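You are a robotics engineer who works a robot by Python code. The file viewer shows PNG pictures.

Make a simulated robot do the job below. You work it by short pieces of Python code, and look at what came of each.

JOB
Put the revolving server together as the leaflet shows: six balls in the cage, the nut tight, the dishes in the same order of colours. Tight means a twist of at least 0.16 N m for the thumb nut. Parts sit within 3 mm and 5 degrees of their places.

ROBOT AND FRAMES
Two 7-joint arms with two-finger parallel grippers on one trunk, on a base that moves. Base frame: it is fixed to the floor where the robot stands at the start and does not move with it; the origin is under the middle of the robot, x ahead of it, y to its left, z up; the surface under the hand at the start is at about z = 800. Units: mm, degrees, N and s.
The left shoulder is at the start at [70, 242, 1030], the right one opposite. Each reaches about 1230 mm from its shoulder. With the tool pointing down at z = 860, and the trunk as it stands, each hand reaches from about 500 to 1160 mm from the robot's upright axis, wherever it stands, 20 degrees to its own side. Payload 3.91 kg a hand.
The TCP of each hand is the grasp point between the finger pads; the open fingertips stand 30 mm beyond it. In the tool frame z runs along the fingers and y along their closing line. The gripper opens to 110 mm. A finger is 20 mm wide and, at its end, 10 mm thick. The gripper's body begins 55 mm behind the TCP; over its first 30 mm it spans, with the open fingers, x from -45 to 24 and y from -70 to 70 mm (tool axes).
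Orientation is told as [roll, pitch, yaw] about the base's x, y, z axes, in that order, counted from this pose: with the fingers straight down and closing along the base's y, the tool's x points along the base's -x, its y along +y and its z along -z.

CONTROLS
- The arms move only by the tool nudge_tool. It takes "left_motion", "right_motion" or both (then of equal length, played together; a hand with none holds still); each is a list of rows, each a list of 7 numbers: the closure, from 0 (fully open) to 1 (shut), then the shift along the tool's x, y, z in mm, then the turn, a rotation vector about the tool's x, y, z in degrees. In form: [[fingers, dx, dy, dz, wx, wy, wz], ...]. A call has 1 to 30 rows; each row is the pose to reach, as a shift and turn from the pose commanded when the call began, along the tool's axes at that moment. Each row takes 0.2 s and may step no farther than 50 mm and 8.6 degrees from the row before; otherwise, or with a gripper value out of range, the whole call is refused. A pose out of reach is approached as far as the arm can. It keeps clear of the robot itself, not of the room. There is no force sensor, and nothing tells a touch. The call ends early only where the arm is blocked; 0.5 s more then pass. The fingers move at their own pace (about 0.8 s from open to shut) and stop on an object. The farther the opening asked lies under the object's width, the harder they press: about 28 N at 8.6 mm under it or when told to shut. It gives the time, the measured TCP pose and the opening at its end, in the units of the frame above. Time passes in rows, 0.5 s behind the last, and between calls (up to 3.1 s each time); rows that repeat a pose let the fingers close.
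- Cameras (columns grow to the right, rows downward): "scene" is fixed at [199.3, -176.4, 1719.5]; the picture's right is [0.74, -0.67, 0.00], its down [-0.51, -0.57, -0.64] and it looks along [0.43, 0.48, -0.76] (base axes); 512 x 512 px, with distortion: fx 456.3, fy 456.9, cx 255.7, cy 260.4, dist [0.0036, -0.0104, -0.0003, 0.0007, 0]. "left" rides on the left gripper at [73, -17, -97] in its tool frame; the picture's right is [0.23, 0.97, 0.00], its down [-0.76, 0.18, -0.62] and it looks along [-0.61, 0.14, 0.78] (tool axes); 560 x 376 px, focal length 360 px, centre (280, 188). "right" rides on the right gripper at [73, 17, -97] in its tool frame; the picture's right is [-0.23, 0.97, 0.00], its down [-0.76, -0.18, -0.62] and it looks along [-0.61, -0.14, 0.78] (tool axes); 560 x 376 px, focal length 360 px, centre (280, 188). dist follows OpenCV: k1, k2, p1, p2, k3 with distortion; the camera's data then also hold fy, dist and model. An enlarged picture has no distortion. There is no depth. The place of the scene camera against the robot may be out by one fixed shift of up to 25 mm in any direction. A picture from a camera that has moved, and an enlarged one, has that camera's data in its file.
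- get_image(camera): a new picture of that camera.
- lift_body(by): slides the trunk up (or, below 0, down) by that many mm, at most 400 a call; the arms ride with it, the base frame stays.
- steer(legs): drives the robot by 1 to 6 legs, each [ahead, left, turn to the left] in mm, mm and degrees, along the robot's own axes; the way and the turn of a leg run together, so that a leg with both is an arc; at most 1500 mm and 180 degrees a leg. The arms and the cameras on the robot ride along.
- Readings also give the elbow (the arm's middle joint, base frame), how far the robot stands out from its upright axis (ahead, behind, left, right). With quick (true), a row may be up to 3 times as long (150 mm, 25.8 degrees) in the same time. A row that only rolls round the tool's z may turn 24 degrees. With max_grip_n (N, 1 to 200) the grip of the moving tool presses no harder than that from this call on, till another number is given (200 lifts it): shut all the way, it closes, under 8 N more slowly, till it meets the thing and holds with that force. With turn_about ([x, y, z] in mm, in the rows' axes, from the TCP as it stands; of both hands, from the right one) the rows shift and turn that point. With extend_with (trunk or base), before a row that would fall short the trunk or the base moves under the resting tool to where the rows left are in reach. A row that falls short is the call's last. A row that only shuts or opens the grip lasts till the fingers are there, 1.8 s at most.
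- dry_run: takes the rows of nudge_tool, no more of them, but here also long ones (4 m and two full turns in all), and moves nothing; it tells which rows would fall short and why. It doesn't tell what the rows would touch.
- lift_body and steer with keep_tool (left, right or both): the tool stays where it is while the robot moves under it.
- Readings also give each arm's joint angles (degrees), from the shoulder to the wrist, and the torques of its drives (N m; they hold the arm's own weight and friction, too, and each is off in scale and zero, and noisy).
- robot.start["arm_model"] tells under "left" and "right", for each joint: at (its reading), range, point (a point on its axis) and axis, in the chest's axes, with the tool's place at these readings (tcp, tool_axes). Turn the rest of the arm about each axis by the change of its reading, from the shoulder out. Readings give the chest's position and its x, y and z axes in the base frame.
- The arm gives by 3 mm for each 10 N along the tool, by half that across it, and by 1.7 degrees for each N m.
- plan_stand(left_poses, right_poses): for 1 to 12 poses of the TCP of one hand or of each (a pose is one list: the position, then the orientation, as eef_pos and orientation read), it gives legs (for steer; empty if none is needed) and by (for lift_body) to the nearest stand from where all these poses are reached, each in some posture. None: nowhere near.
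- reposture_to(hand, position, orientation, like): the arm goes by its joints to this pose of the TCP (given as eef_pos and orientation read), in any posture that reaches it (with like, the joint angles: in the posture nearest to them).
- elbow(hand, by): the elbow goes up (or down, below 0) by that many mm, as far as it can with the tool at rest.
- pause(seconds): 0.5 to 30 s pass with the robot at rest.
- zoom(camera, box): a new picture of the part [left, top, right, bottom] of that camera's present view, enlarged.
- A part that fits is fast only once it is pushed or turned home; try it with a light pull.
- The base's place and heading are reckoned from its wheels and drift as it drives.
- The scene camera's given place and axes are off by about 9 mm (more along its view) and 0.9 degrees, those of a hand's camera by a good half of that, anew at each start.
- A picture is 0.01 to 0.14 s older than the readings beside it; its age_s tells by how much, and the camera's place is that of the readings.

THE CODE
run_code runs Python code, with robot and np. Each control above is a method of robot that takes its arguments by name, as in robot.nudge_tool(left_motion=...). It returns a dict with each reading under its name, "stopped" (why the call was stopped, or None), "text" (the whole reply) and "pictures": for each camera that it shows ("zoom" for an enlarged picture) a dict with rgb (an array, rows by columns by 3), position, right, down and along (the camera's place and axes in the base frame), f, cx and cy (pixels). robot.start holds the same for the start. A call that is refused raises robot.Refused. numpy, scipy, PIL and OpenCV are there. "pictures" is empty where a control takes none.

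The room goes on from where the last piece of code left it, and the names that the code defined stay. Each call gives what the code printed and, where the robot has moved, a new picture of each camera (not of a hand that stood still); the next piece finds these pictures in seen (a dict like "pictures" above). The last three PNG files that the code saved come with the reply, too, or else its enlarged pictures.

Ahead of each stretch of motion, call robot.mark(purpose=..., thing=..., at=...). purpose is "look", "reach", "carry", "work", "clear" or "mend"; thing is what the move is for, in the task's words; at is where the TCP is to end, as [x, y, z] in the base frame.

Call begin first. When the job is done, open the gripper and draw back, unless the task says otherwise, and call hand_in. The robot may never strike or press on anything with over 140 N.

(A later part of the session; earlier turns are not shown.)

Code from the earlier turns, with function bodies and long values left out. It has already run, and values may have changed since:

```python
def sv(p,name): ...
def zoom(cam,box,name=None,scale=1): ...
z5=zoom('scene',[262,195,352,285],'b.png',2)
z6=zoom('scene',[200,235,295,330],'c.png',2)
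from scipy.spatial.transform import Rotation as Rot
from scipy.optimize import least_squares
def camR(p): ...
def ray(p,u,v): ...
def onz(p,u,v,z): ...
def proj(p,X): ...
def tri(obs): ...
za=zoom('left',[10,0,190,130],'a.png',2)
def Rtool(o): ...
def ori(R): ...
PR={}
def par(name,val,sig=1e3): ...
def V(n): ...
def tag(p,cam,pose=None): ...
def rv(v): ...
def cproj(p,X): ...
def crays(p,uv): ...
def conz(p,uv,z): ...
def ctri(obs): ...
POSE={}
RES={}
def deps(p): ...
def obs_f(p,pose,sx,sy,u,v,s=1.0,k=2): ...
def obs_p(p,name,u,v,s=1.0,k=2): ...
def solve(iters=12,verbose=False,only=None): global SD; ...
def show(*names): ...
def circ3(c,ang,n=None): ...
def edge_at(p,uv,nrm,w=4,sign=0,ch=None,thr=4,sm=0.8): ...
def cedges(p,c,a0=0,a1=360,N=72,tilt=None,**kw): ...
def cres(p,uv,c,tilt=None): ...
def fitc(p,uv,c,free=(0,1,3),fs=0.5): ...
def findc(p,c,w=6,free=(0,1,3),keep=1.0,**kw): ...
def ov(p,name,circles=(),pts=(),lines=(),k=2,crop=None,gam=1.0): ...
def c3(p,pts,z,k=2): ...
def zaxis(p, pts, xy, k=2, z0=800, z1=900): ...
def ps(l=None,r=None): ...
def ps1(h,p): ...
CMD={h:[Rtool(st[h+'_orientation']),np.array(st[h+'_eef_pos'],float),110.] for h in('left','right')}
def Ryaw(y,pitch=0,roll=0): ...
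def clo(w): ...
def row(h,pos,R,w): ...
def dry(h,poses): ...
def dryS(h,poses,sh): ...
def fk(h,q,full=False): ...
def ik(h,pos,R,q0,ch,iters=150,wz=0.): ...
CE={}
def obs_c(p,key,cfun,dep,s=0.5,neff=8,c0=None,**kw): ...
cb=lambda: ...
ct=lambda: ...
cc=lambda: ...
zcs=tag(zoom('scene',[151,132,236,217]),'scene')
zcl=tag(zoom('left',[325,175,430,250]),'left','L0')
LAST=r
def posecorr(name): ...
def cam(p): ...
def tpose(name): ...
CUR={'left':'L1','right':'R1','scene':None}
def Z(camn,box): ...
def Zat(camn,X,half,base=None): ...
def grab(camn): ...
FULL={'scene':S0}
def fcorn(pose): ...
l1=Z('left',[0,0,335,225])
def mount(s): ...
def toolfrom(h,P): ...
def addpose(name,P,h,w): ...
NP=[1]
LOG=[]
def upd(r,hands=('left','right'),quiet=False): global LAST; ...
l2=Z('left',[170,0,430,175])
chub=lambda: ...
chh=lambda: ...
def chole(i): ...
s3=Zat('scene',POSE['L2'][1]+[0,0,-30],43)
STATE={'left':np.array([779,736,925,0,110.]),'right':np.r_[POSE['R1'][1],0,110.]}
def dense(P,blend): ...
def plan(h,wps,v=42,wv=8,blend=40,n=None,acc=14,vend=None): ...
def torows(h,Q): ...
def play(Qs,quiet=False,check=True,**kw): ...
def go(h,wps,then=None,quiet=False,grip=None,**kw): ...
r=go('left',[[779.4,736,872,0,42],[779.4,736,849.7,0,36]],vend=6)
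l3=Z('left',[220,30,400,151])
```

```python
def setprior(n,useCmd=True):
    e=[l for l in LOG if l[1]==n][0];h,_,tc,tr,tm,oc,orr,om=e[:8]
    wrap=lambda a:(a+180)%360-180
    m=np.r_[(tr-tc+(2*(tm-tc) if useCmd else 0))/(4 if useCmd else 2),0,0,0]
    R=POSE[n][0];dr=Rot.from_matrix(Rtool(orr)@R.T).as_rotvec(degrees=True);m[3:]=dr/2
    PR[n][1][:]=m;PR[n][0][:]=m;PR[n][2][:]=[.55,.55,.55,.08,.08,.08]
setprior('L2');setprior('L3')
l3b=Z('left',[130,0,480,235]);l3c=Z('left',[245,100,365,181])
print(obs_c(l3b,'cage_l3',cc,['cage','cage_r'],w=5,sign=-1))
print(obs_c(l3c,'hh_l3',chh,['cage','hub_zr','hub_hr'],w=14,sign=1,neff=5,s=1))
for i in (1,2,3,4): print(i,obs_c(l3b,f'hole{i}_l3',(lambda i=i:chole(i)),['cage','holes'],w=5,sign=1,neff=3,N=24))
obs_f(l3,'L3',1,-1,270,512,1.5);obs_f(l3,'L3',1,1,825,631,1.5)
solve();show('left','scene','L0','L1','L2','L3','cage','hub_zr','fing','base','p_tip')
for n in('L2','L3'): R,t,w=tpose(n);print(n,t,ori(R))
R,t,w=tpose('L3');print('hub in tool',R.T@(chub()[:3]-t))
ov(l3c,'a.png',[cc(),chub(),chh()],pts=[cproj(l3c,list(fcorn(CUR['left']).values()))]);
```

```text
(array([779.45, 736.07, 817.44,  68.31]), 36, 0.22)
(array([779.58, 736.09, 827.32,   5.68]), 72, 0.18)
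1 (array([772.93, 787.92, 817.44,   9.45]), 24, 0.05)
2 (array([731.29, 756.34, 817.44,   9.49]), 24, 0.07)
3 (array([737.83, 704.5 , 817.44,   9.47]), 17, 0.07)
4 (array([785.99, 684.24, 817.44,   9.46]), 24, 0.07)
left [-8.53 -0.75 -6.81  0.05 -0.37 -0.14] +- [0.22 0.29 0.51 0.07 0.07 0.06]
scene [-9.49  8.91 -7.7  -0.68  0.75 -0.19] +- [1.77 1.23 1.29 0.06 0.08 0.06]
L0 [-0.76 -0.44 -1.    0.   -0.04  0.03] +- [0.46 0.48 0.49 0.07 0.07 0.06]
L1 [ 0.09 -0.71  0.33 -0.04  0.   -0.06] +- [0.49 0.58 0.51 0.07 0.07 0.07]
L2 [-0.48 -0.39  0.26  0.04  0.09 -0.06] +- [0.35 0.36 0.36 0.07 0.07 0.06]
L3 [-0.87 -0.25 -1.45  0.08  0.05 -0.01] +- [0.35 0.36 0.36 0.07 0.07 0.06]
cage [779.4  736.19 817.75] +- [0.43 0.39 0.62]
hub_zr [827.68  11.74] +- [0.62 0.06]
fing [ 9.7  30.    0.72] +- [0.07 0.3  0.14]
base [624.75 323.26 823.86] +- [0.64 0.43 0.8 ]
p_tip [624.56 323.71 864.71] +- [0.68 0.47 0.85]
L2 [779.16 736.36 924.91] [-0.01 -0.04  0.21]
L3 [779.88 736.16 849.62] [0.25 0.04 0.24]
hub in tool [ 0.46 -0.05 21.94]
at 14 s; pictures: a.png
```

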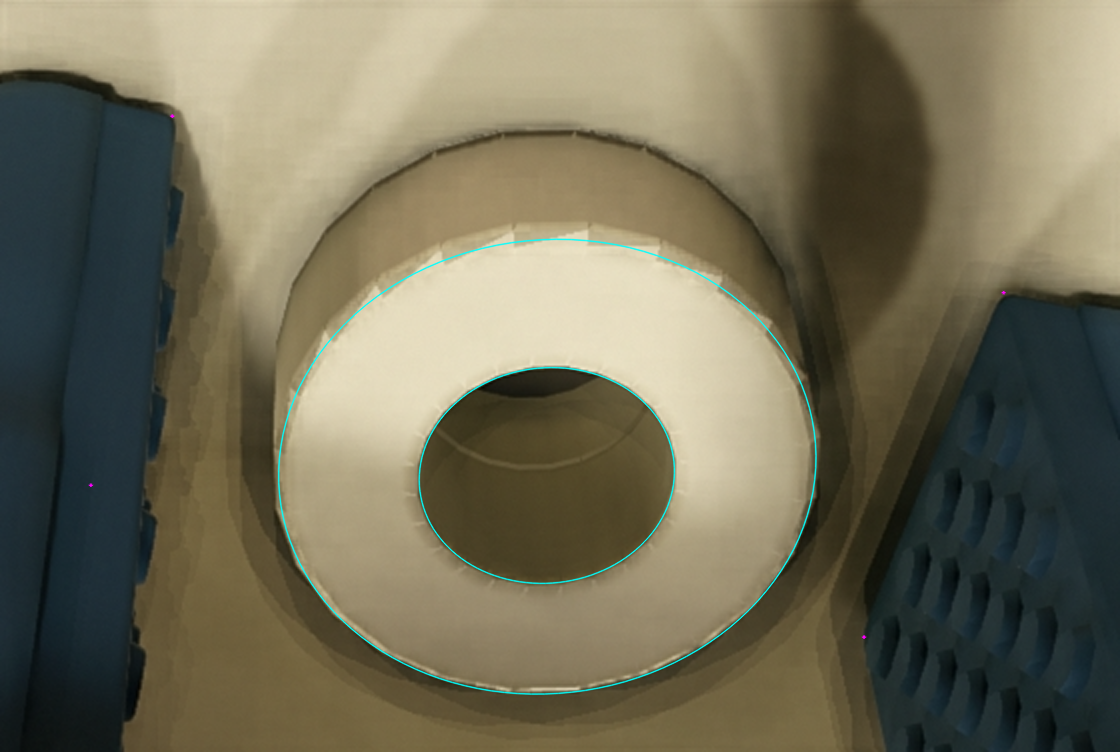

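```python
def hold(h,w,n=1,quiet=False,grip=None):
    Q=np.array([np.r_[STATE[h][:4],w]]*n);return play({h:Q},quiet,check=False,**({} if grip is None else {'max_grip_n':grip}))
r=hold('left',10)
assert 19<r['left_grip_width']<25
robot.mark(purpose='carry',thing='cage',at=[624.7,323.4,862])
r=go('left',[[779.4,736,925,0,10],[624.7,323.4,935,0,10],[624.7,323.4,912,0,10]],blend=55,v=44)
setprior(CUR['left'])
l4=Z('left',[130,0,480,235]);s4=Zat('scene',V('base')+[0,0,25],43)
ov(l4,'a.png',[cb()]);ov(s4,'b.png',[cb()],pts=[cproj(s4,list(fcorn(CUR['left']).values()))]);
```

```text
L4 cam [781.05 736.54 850.98] [0.12 0.04 0.27] read [779.6, 735.6, 848.6] [0.2, 0.1, 0.2] cmd [779.4 736.  849.7] [0. 0. 0.] w 23.3 
   q [95.3, 66.8, -95.6, 95.8, 91.6, -88.8, 29.3] tq [33.42, -2.97, 21.42, -2.38, 0.1, 1.03, -0.09]
L5 cam [625.72 324.98 912.74] [ 0.22 -0.06  0.25] read [626.2, 323.2, 911.9] [0.3, 0.1, 0.2] cmd [624.7 323.4 912. ] [0. 0. 0.] w 23.0 
   q [100.5, 43.4, -93.0, 122.2, 98.3, -89.6, 79.0] tq [38.19, -2.59, 19.46, -3.88, -0.15, 0.91, -0.13]
at 19 s; pictures: scene, left, a.png, b.png
```

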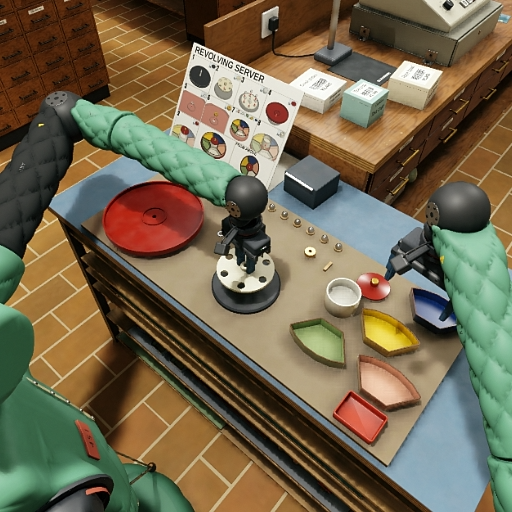

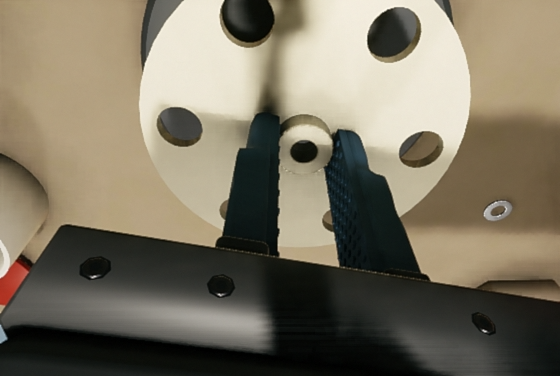

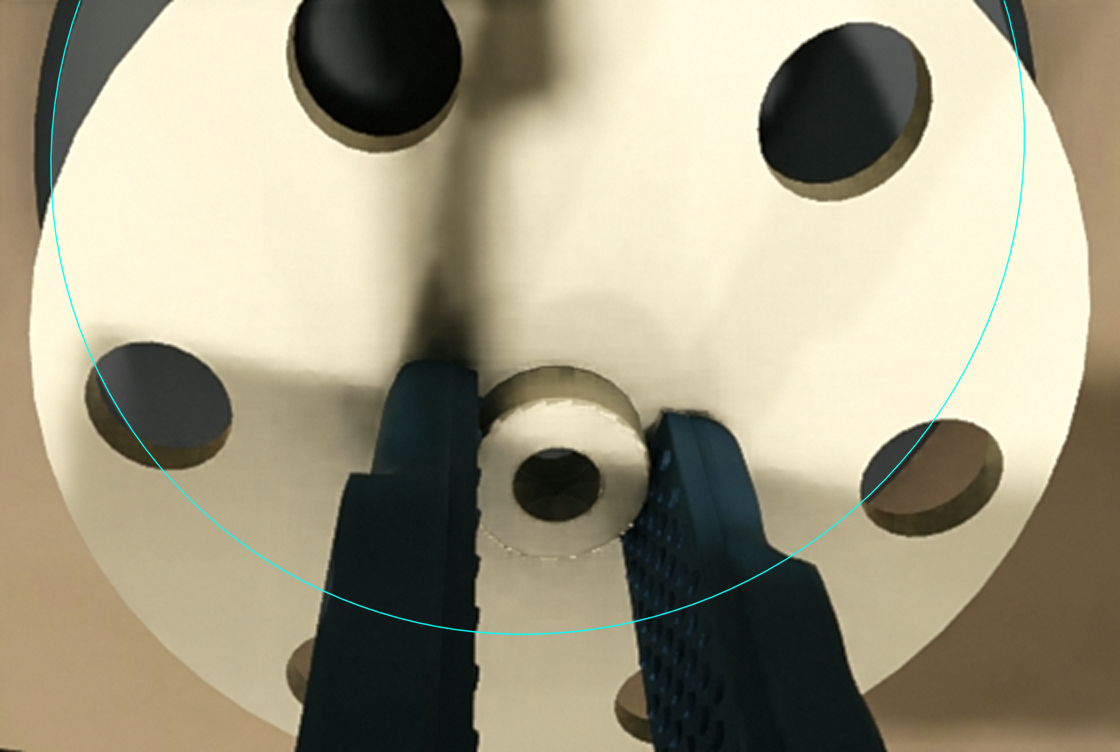

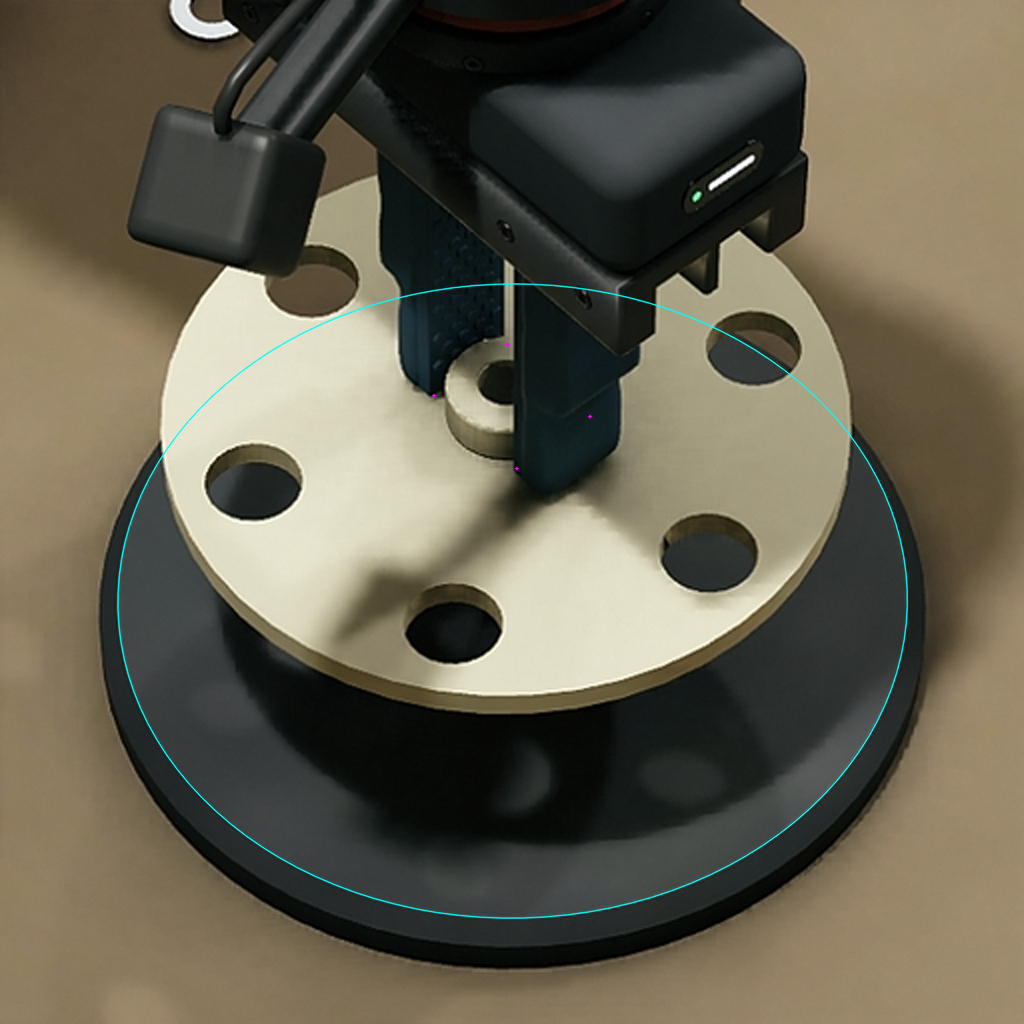

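```python
def mkcage(name,xyz,ang):
    par(name,np.r_[xyz,ang])
    disc=lambda:np.r_[V(name)[:3],V('cage_r')]
    def hole(i):
        a=np.radians(V(name)[3]+60*i);return np.r_[V(name)[:3]+V('holes')[0]*np.array([np.cos(a),np.sin(a),0]),V('holes')[2]]
    return disc,hole
d2,h2=mkcage('cage2',[624.7,323.6,880],37.2)
print(obs_c(s4,'cage2_s',d2,['cage2','cage_r'],w=4,sign=-1,a0=75,a1=135),obs_c(s4,'cage2_sb',d2,['cage2','cage_r'],w=4,sign=-1,a0=140,a1=345))
print(obs_c(l4,'cage2_l',d2,['cage2','cage_r'],w=5,sign=-1))
for i in(2,3,4,5): print(i,obs_c(s4,f'c2h{i}_s',(lambda i=i:h2(i)),['cage2','holes'],w=3,sign=1,neff=3,N=24))
for i in(1,2,4): print(i,obs_c(l4,f'c2h{i}_l',(lambda i=i:h2(i)),['cage2','holes'],w=3,sign=1,neff=3,N=24))
# outer edge of the base (foot of the chamfer)
par('base_lo',[-4,84.5],[2,2])
cbl=lambda:np.r_[V('base')[:2],V('base')[2]+V('base_lo')[0],V('base_lo')[1]]
def obs_e(p,key,cfun,dep,arcs,s=0.5,neff=6,**kw):
    uv=np.vstack([cedges(p,cfun(),a0=a,a1=b,N=max(6,int((b-a)/3)),**kw) for a,b in arcs])
    c,r=fitc(p,uv,cfun(),(0,1));uv=uv[np.abs(r)<1];CE[key]=(p,uv,cfun);sg=s*np.sqrt(max(1,len(uv)/neff))
    RES['c_'+key]=(deps(p)+list(dep),lambda:cres(p,uv,cfun())/sg);return c,len(uv),round(float(r[np.abs(r)<1].std()),2)
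print(obs_e(l4,'base_l4',cb,['base','base_r'],[(235,262),(115,135)],w=3,sign=-1,thr=1.5))
print(obs_e(l4,'baselo_l4',cbl,['base','base_lo'],[(235,275),(112,135),(68,85)],w=4,sign=1))
print(obs_e(z6,'baselo_s',cbl,['base','base_lo'],[(-30,-10),(105,130)],w=3,sign=1))
print(obs_e(za,'baselo_l0',cbl,['base','base_lo'],[(200,290)],w=3,sign=1))
lw=Z('left',[450,180,545,244]);ov(lw,'c.png',pts=[cproj(lw,V('p_washer'))])
solve();show('left','L5','cage2','base','base_lo','p_tip','base_r')
R,t,w=tpose('L5');print(t,ori(R),'cage in tool',R.T@(V('cage2')[:3]-t))
ov(l4,'a.png',[cb(),cbl(),d2()],[CE['base_l4'][1],CE['baselo_l4'][1]]);ov(s4,'b.png',[cb(),d2()]+[h2(i) for i in range(6)]);
```

```text
(array([624.19, 324.85, 880.  ,  67.64]), 48, 0.15) (array([624.22, 324.3 , 880.  ,  68.04]), 70, 0.19)
(array([625.04, 324.09, 880.  ,  68.25]), 39, 0.23)
2 (array([576.26, 344.57, 880.  ,   9.47]), 24, 0.06)
3 (array([582.78, 292.79, 880.  ,   9.43]), 22, 0.15)
4 (array([630.73, 272.6 , 880.  ,   9.49]), 23, 0.1)
5 (array([672.2 , 304.12, 880.  ,   9.49]), 24, 0.06)
1 (array([618.53, 375.92, 880.  ,   9.46]), 24, 0.08)
2 (array([576.93, 344.33, 880.  ,   9.46]), 24, 0.12)
4 (array([631.59, 272.27, 880.  ,   9.47]), 24, 0.09)
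(array([624.83, 323.53, 823.86,  80.94]), 4, 0.17)
(array([625.01, 323.09, 819.86,  84.5 ]), 9, 0.21)
(array([625.41, 324.13, 819.86,  84.5 ]), 14, 0.26)
(array([625.03, 322.78, 819.86,  84.5 ]), 18, 0.1)
left [-8.54 -0.76 -6.91  0.04 -0.36 -0.17] +- [0.2  0.28 0.49 0.07 0.06 0.06]
L5 [-0.69 -1.34 -0.54  0.03  0.08 -0.02] +- [0.37 0.32 0.37 0.07 0.07 0.07]
cage2 [624.41 323.85 880.64  37.23] +- [0.43 0.33 0.61 0.09]
base [625.19 323.18 824.11] +- [0.45 0.34 0.65]
base_lo [-3.54 84.65] +- [0.56 0.21]
p_tip [625.01 323.56 864.82] +- [0.52 0.39 0.74]
base_r [80.96] +- [0.09]
[625.03 323.64 912.19] [0.24 0.02 0.23] cage in tool [ 0.61  0.08 31.55]
at 19 s; pictures: c.png, a.png, b.png
```

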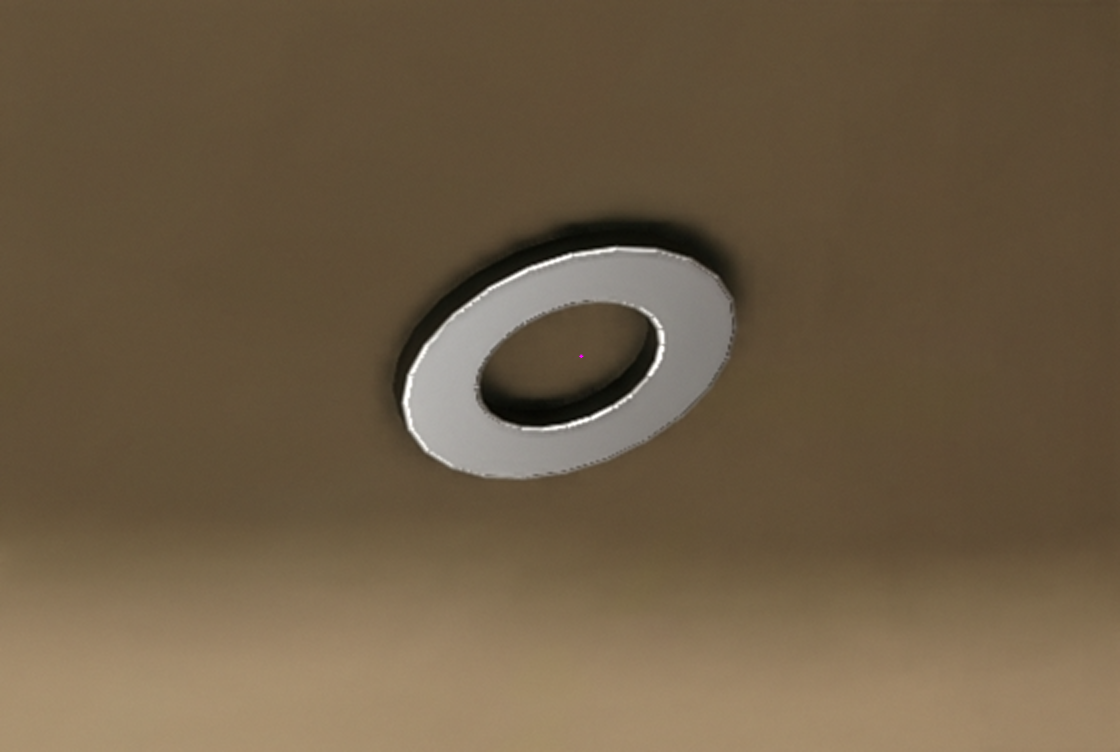

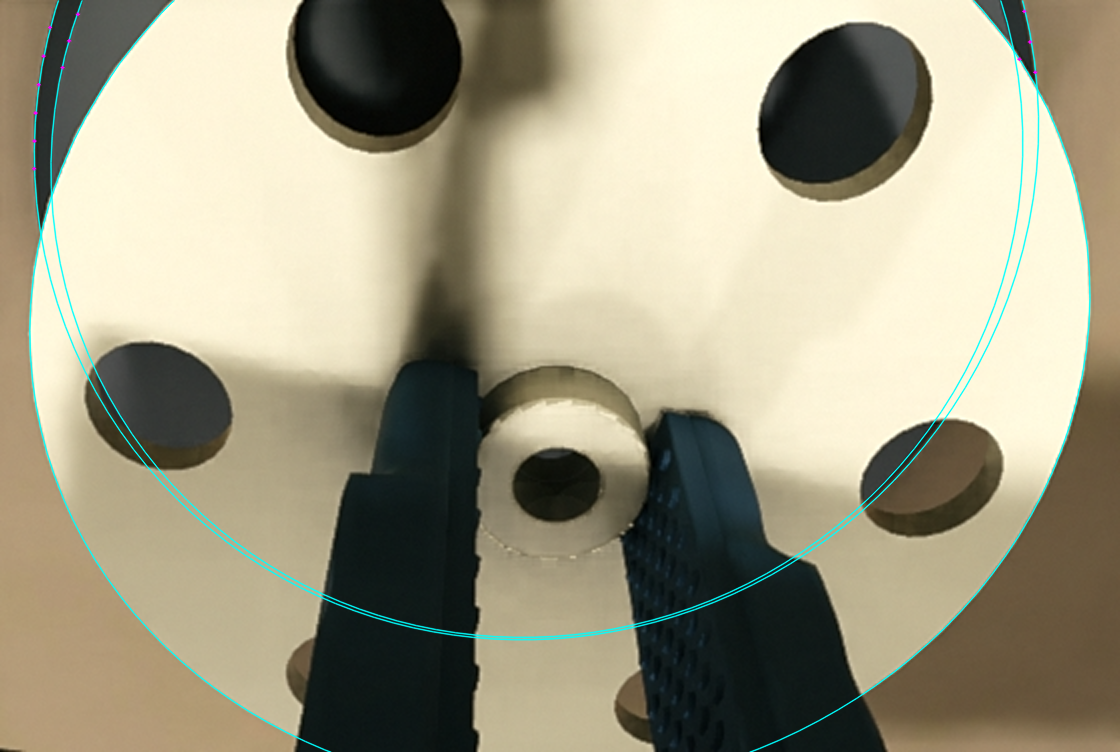

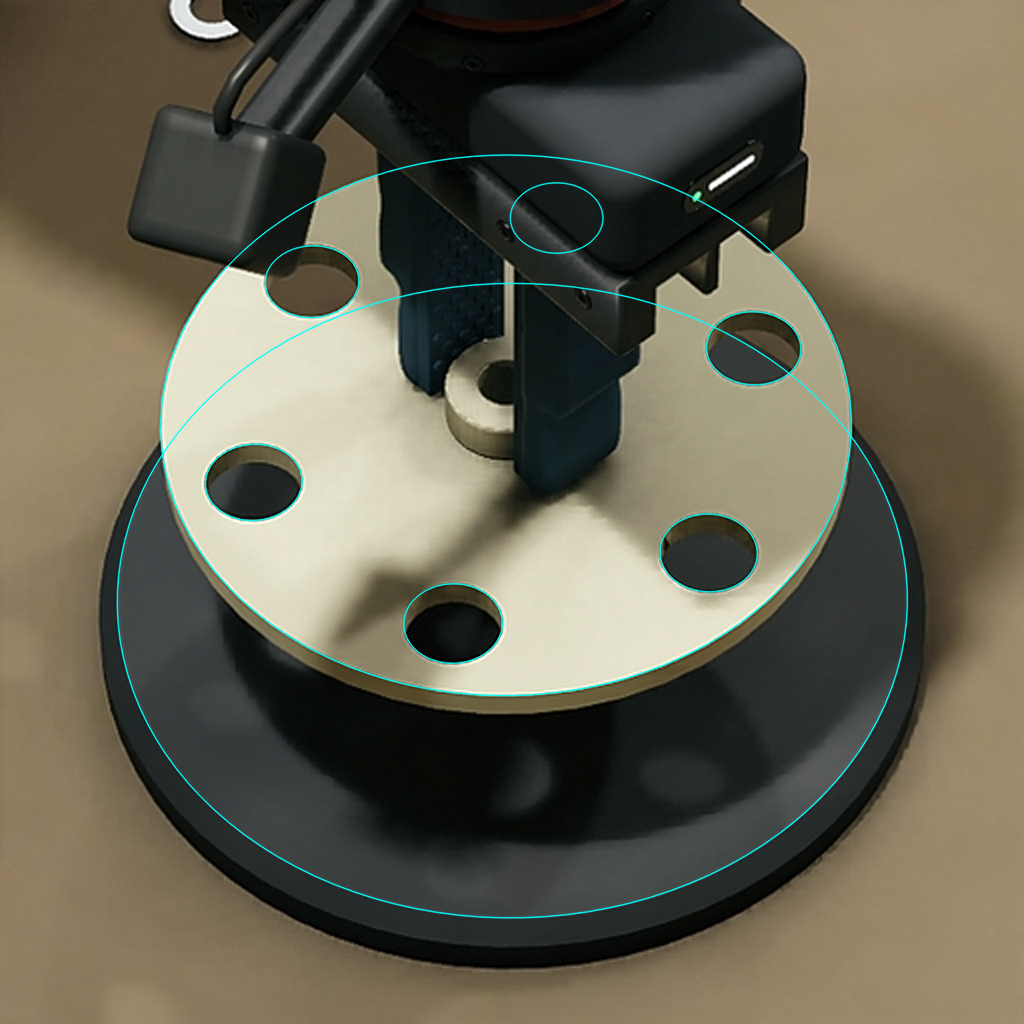

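```python
obs_p(lw,'p_washer',570,365,2.5)
r=go('left',[[625.35,322.85,905,0,10],[625.35,322.85,884,0,10]],v=9,acc=5,blend=4)
setprior(CUR['left'])
l5=Z('left',[130,0,480,235]);s5=Zat('scene',V('base')+[0,0,25],43)
cx=np.r_[625.1,323.3,880.64-28,68.1]
print(findc(s5,cx,w=6,sign=-1,a0=140,a1=345,free=(0,1))[0])
ov(l5,'a.png',[cb(),cx]);ov(s5,'b.png',[cb(),cx]);
```

```text
L6 cam [627.47 325.12 883.65] [0.17 0.08 0.34] read [626.4, 322.9, 883.7] [0.3, 0.1, 0.2] cmd [625.35 322.85 884.  ] [0. 0. 0.] w 23.0 
   q [98.5, 43.4, -94.0, 122.4, 95.7, -88.3, 79.1] tq [37.82, -1.56, 19.46, -4.32, -0.25, 0.7, -0.11]
[625.57 323.95 852.64  68.1 ]
at 20 s; pictures: scene, left, a.png, b.png
```

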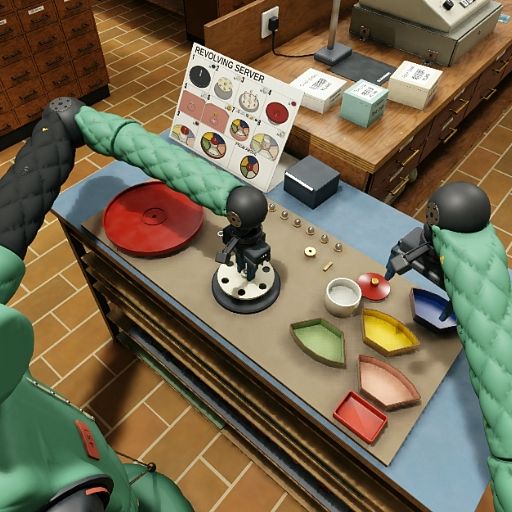

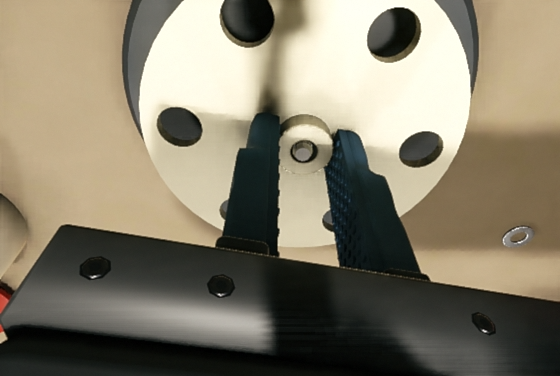

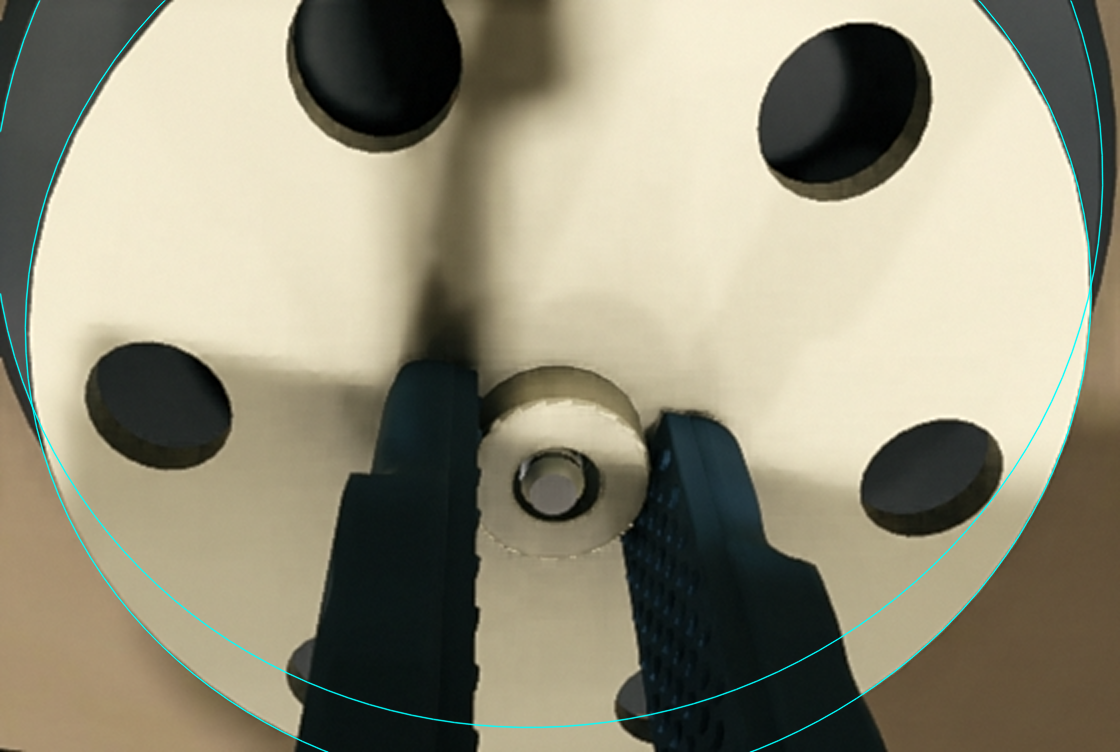

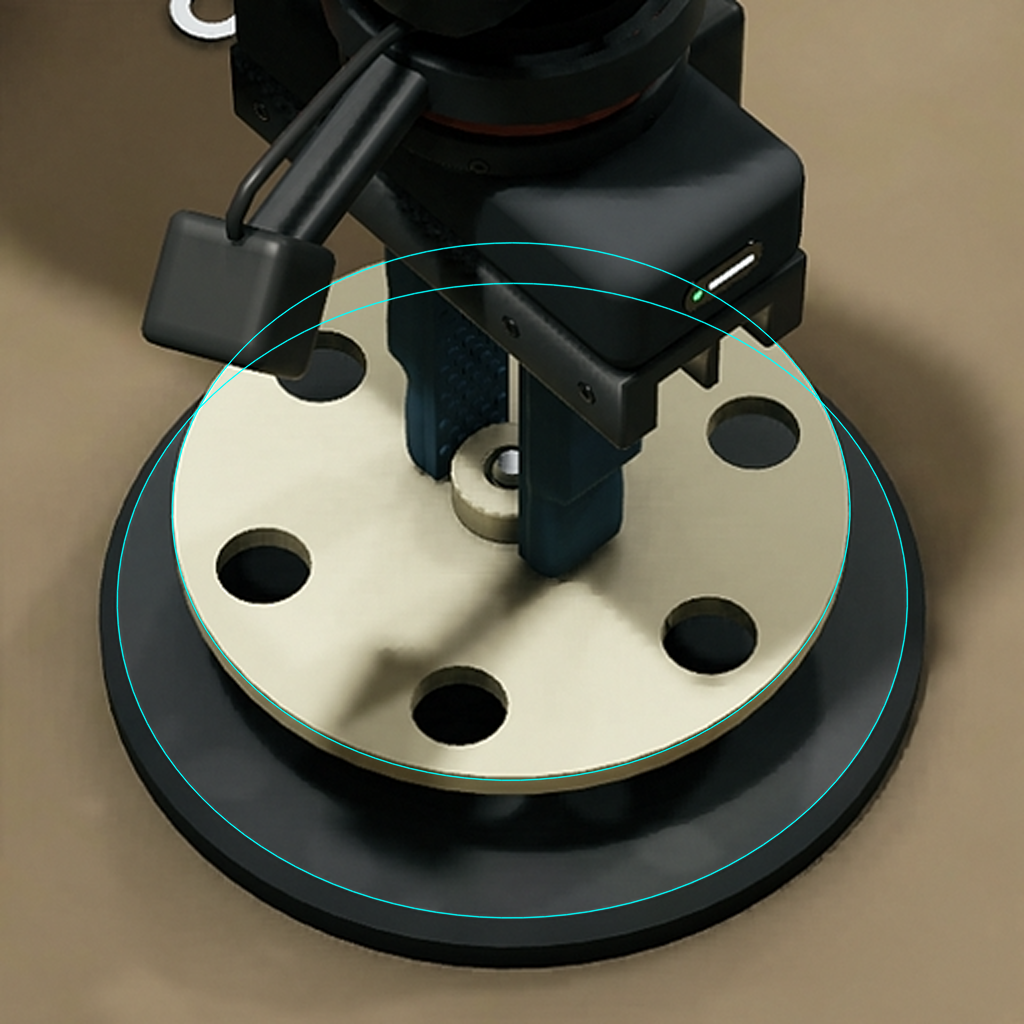

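```python
r=go('left',[[625.3,322.6,861.6,0,10]],v=12,acc=6,vend=3)
robot.mark(purpose='clear',thing='cage',at=[625.3,322.6,861.6])
r=hold('left',34);setprior(CUR['left'])
l6=Z('left',[100,0,520,282]);s6=Zat('scene',V('base')+[0,0,25],43)
d3,h3=mkcage('cage3',[625.1,323.3,830],37.2)
print(obs_c(s6,'cage3_sb',d3,['cage3','cage_r'],w=4,sign=-1,a0=110,a1=345))
print(obs_c(l6,'cage3_l',d3,['cage3','cage_r'],w=5,sign=-1))
for i in(2,3,4,5): print(i,obs_c(s6,f'c3h{i}_s',(lambda i=i:h3(i)),['cage3','holes'],w=3,sign=1,neff=3,N=24))
for i in(1,2,3,4): print(i,obs_c(l6,f'c3h{i}_l',(lambda i=i:h3(i)),['cage3','holes'],w=3,sign=1,neff=3,N=24))
print(obs_e(l6,'base_l6',cb,['base','base_r'],[(220,310),(50,140)],w=3,sign=-1,thr=1.5))
solve();show('left',CUR['left'],'cage3','base','p_tip','base_r','p_b1','p_b2','p_b3','p_washer')
print(tpose(CUR['left'])[1])
ov(l6,'a.png',[cb(),d3()],[CE['base_l6'][1]]);ov(s6,'b.png',[cb(),d3()]+[h3(i) for i in range(6)]);
```

```text
L7 cam [625.64 323.48 863.85] [0.31 0.03 0.36] read [625.3, 324.0, 862.0] [0.3, 0.0, 0.3] cmd [625.3 322.6 861.6] [0. 0. 0.] w 23.0 
   q [96.9, 43.4, -94.8, 122.8, 93.7, -87.3, 79.5] tq [37.99, -1.78, 18.69, -1.81, 0.18, 0.86, -0.12]
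L8 cam [625.17 323.75 862.08] [ 0.26 -0.   -0.22] read [625.1, 323.7, 862.2] [0.3, 0.1, -0.3] cmd [625.3 322.6 861.6] [0. 0. 0.] w 34.1 
   q [97.5, 43.3, -95.4, 122.7, 93.9, -86.9, 79.0] tq [37.39, -2.0, 19.11, -3.47, -0.04, 0.84, -0.08]
(array([624.53, 323.19, 830.  ,  67.97]), 72, 0.13)
(array([624.22, 323.53, 830.  ,  67.45]), 46, 0.16)
2 (array([576.73, 343.65, 830.  ,   9.44]), 24, 0.05)
3 (array([582.95, 292.02, 830.  ,   9.47]), 24, 0.05)
4 (array([630.75, 271.54, 830.  ,   9.47]), 24, 0.06)
5 (array([672.34, 302.73, 830.  ,   9.44]), 24, 0.06)
1 (array([618.05, 374.73, 830.  ,   9.25]), 24, 0.07)
2 (array([576.82, 343.84, 830.  ,   9.31]), 24, 0.06)
3 (array([582.98, 292.65, 830.  ,   9.34]), 17, 0.09)
4 (array([630.39, 272.33, 830.  ,   9.29]), 24, 0.07)
(array([626.01, 323.57, 824.11,  80.96]), 15, 0.47)
left [-8.62 -0.81 -6.87  0.03 -0.33 -0.17] +- [0.19 0.27 0.49 0.06 0.06 0.05]
L8 [-0.04 -0.81  0.36  0.04  0.05 -0.04] +- [0.31 0.28 0.31 0.07 0.07 0.07]
cage3 [624.82 323.57 829.38  36.85] +- [0.39 0.3  0.59 0.09]
base [625.32 323.34 823.76] +- [0.39 0.3  0.6 ]
p_tip [625.12 323.73 864.53] +- [0.47 0.36 0.71]
base_r [80.95] +- [0.09]
p_b1 [856.66 474.25 821.2 ] +- [0.84 0.63 1.06]
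p_b2 [861.8  428.97 821.99] +- [0.63 0.44 0.79]
p_b3 [867.68 384.52 821.65] +- [0.79 0.54 0.97]
p_washer [688.69 497.38 812.95] +- [0.41 0.37 0.66]
[625.12 322.94 862.44]
at 23 s; pictures: scene, left, a.png, b.png
```

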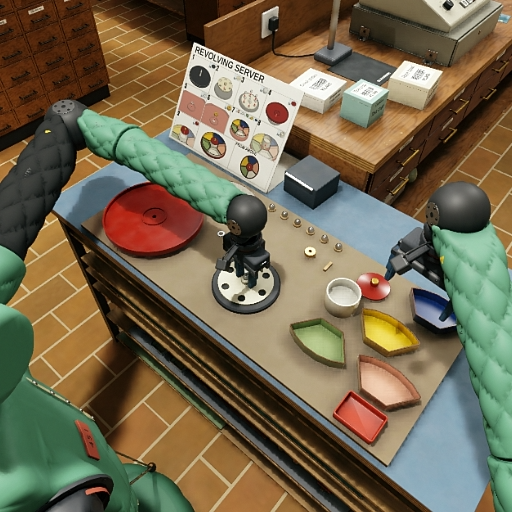

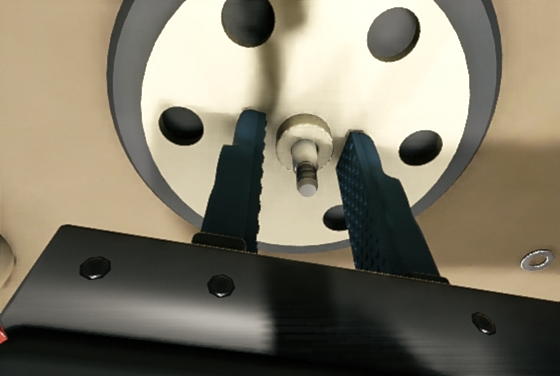

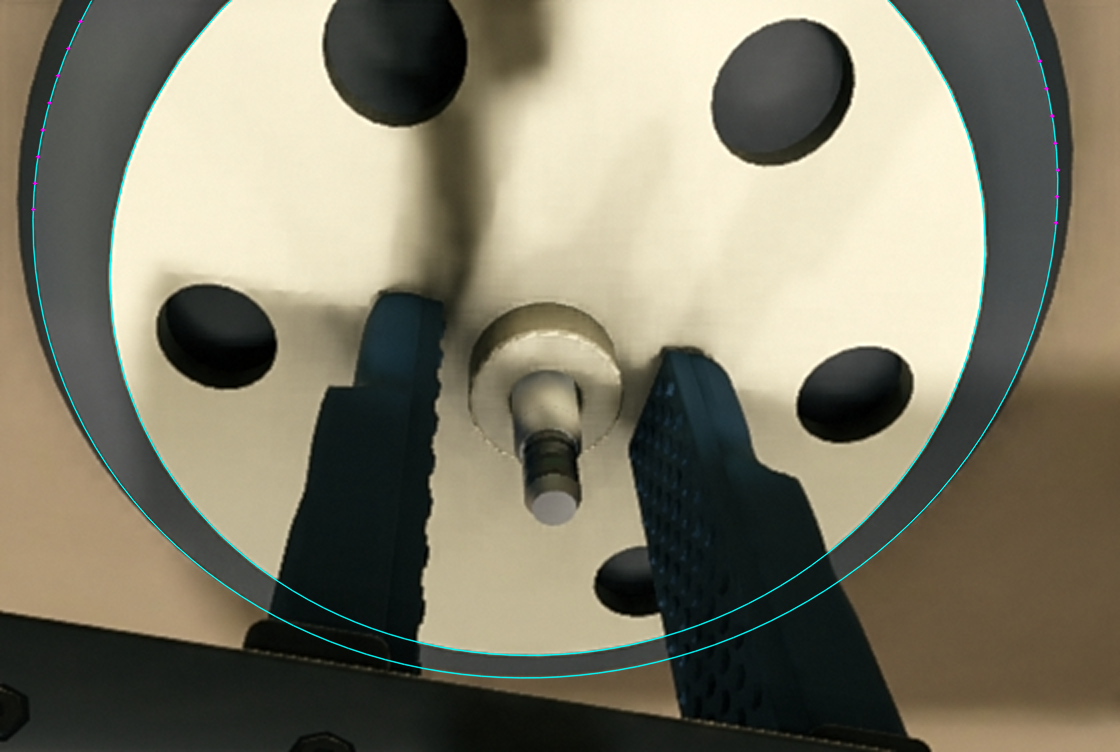

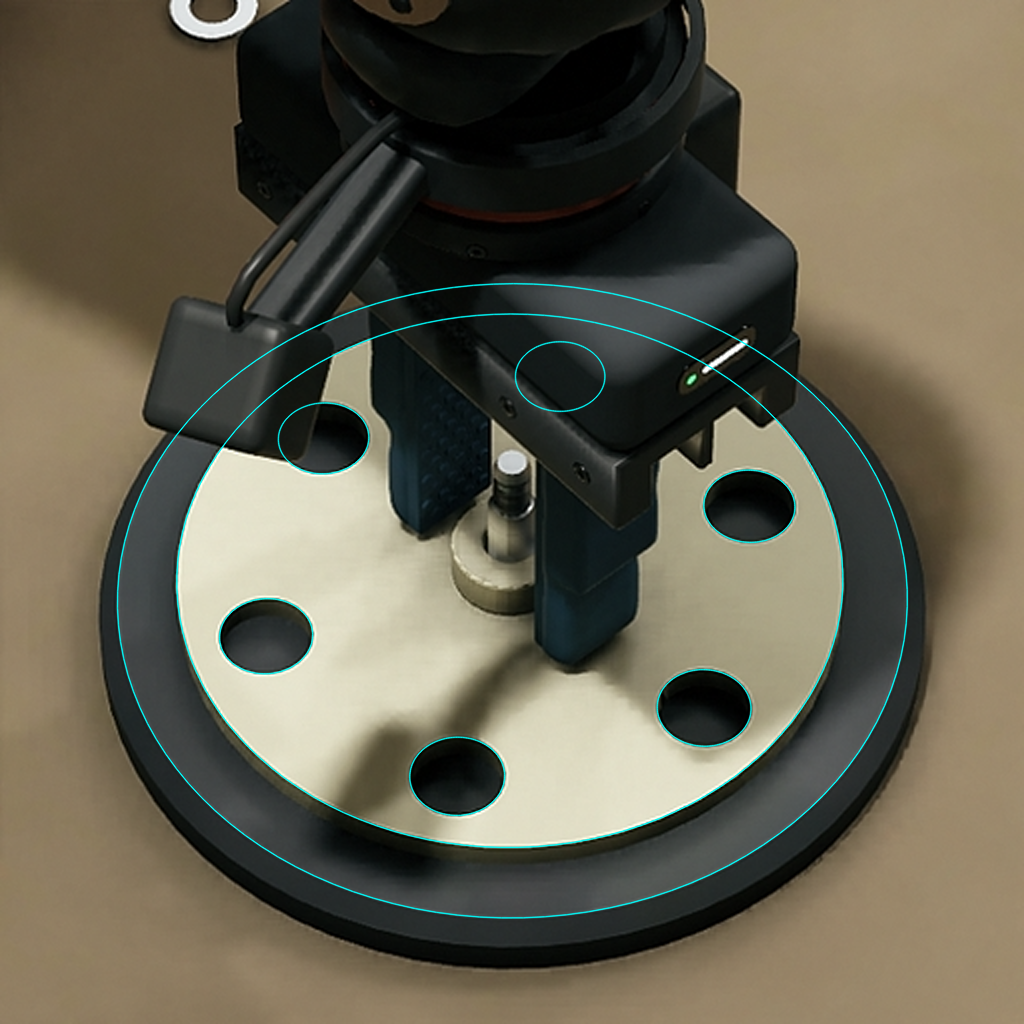

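```python
obs_p(l6,'p_tip',553,508,.7)
RES['post_axis']=(['p_tip','base'],lambda:(V('p_tip')[:2]-V('base')[:2])/0.1)
for i,q in ((4,(556,397)),(5,(711,489)),(6,(871,585))): obs_p(z5,f'p_b{i}',*q,.7)
def ballz(): 
    z=np.array([V(f'p_b{i}')[2] for i in range(1,7)]);return (z-z.mean())/.1
RES['ballz']=([f'p_b{i}' for i in range(1,7)],ballz)
solve();show(*[f'p_b{i}' for i in range(1,7)],'base')
b=V('p_b1')
robot.mark(purpose='reach',thing='ball',at=[b[0],b[1],847.6])
r=go('left',[[625.3,322.6,912,0,34],[b[0]-.3,b[1]-.3,912,0,32],[b[0]-.3,b[1]-.3,878,0,30]],blend=[22,40],v=44);setprior(CUR['left'])
l7=Z('left',[20,0,380,242]);ov(l7,'a.png',pts=[cproj(l7,[V(f'p_b{i}') for i in range(1,7)])]);
```

```text
p_b1 [856.28 473.99 821.74] +- [0.63 0.51 0.71]
p_b2 [861.96 429.02 821.76] +- [0.59 0.44 0.71]
p_b3 [867.62 384.49 821.75] +- [0.63 0.48 0.71]
p_b4 [873.38 339.66 821.75] +- [0.69 0.56 0.72]
p_b5 [879.   295.23 821.75] +- [0.7  0.55 0.72]
p_b6 [884.38 250.51 821.75] +- [0.72 0.54 0.72]
base [625.35 323.35 823.78] +- [0.39 0.3  0.6 ]
L9 cam [855.98 475.47 878.32] [-0.23 -0.07  0.13] read [855.4, 474.4, 878.8] [-0.3, 0.1, 0.3] cmd [855.98 473.69 878.  ] [0. 0. 0.] w 30.0 
   q [96.8, 44.8, -94.8, 91.9, 94.5, -89.2, 47.2] tq [42.97, -1.86, 21.18, -3.79, -0.07, 0.83, -0.09]
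at 26 s; pictures: scene, left, a.png
```

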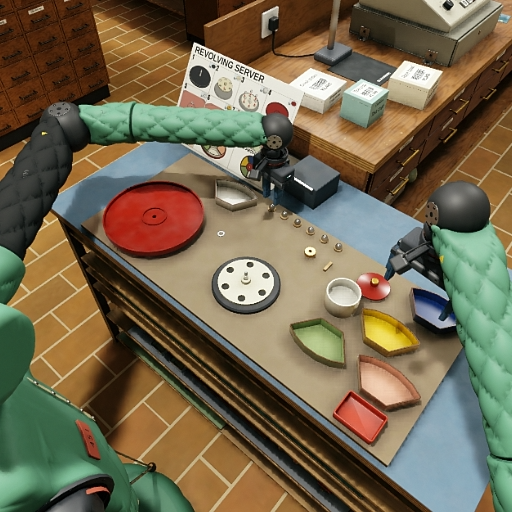

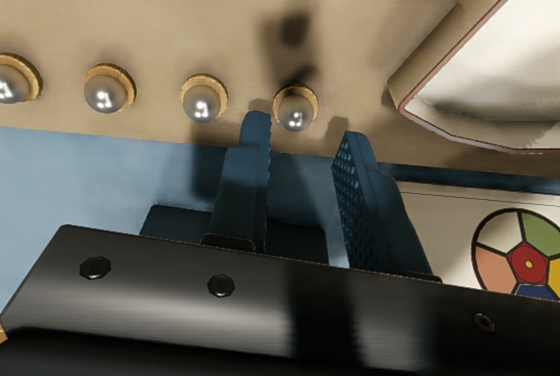

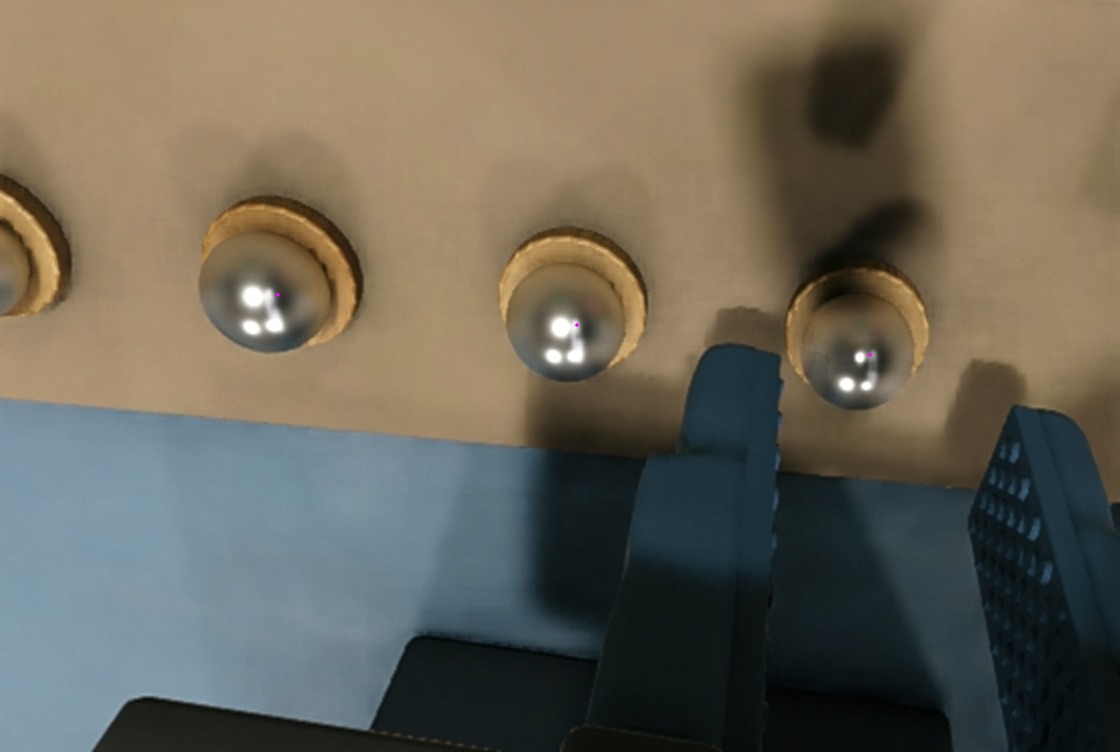

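```python
par('ball_r',9,.5)
def sph_pts(p,C,r,ang):
    R,t=cam(p);d=C-t;L=np.linalg.norm(d);d=d/L;e1=np.cross(d,R[:,1]);e1/=np.linalg.norm(e1);e2=np.cross(d,e1);al=np.arcsin(r/L)
    return t+L*(np.cos(al)*d+np.sin(al)*(np.outer(np.cos(ang),e1)+np.outer(np.sin(ang),e2)))
def sres(p,uv,C,r):
    t,d=crays(p,uv);v=C-t;L=np.linalg.norm(v);return (np.arccos(np.clip(d@v/L,-1,1))-np.arcsin(r/L))*p['f']
def findsph(p,C,w=6,r=9.,uv0=None):
    C=np.array(C,float)
    if uv0 is not None: C=conz(p,uv0,C[2])[0]
    ang=np.linspace(0,2*np.pi,60,endpoint=False)
    for ww in(w,3,2.5):
        uv=cproj(p,sph_pts(p,C,r,ang));n=uv-cproj(p,C);n/=np.linalg.norm(n,axis=1)[:,None]
        e,_=edge_at(p,uv,n,w=ww,thr=3)
        s=least_squares(lambda x:sres(p,e,np.r_[x,C[2]],r),C[:2],loss='cauchy',f_scale=.5);C[:2]=s.x
    rr=sres(p,e,C,r);ok=np.abs(rr)<1;return C,e[ok],rr[ok]
def obs_s(p,key,name,s=.5,neff=4,**kw):
    C,uv,rr=findsph(p,V(name),r=V('ball_r')[0],**kw);sg=s*np.sqrt(max(1,len(uv)/neff))
    RES['s_'+key]=(deps(p)+[name,'ball_r'],lambda:sres(p,uv,V(name),V('ball_r')[0])/sg);CE[key]=(p,uv,None);return C,len(uv),round(float(rr.std()),2),round(float(rr.mean()),2)
for k in [k for k in RES if k.startswith('p_p_b') and k[5].isdigit() and 'scene' in k]: del RES[k]
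for i in range(1,7): print(i,obs_s(z5,f'b{i}_s',f'p_b{i}',w=3))
for i,q in((1,(858,352)),(2,(566,322)),(3,(265,292))): print(i,obs_s(l7,f'b{i}_l7',f'p_b{i}',w=3,uv0=np.array(q)/2))
s7=Zat('scene',V('p_b1')+[0,0,30],43)
solve();show(*[f'p_b{i}' for i in range(1,7)],'ball_r','left','scene','base',CUR['left'])
R,t,w=tpose(CUR['left']);print(t,ori(R),'ball in tool',R.T@(V('p_b1')-t))
ov(l7,'a.png',pts=[CE[f'b{i}_l7'][1] for i in(1,2,3)]);ov(s7,'b.png',pts=[cproj(s7,list(fcorn(CUR['left']).values()))]+[cproj(s7,sph_pts(s7,V(f'p_b{i}'),V('ball_r')[0],np.linspace(0,6.28,14))) for i in (1,2,3)]);
```

```text
1 (array([855.95, 473.5 , 821.74]), 52, 0.25, -0.02)
2 (array([861.39, 428.64, 821.76]), 45, 0.35, 0.03)
3 (array([867.04, 384.  , 821.75]), 48, 0.33, 0.09)
4 (array([872.76, 339.44, 821.75]), 47, 0.25, -0.05)
5 (array([878.43, 294.85, 821.75]), 49, 0.32, -0.02)
6 (array([884.07, 250.2 , 821.75]), 51, 0.3, 0.0)
1 (array([856.17, 471.94, 821.74]), 53, 0.37, -0.18)
2 (array([861.79, 427.48, 821.76]), 55, 0.34, 0.01)
3 (array([867.45, 382.94, 821.75]), 47, 0.34, 0.12)
p_b1 [856.14 473.18 821.55] +- [0.44 0.36 0.64]
p_b2 [861.71 428.56 821.55] +- [0.44 0.33 0.64]
p_b3 [867.34 383.92 821.54] +- [0.45 0.34 0.64]
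p_b4 [872.98 339.27 821.54] +- [0.51 0.4  0.64]
p_b5 [878.62 294.66 821.54] +- [0.53 0.4  0.64]
p_b6 [884.24 249.98 821.54] +- [0.55 0.4  0.64]
ball_r [9.01] +- [0.04]
left [-8.6  -0.81 -6.86  0.03 -0.34 -0.15] +- [0.18 0.27 0.49 0.06 0.06 0.05]
scene [-8.93  9.29 -7.15 -0.65  0.74 -0.22] +- [1.12 0.93 1.03 0.04 0.05 0.04]
base [625.3  323.15 823.74] +- [0.37 0.28 0.59]
L9 [-0.35 -0.05  0.08 -0.01  0.09  0.08] +- [0.33 0.31 0.41 0.08 0.08 0.08]
[855.63 475.42 878.41] [-0.24  0.02  0.21] ball in tool [-0.51 -2.   56.87]
at 26 s; pictures: a.png, b.png
```

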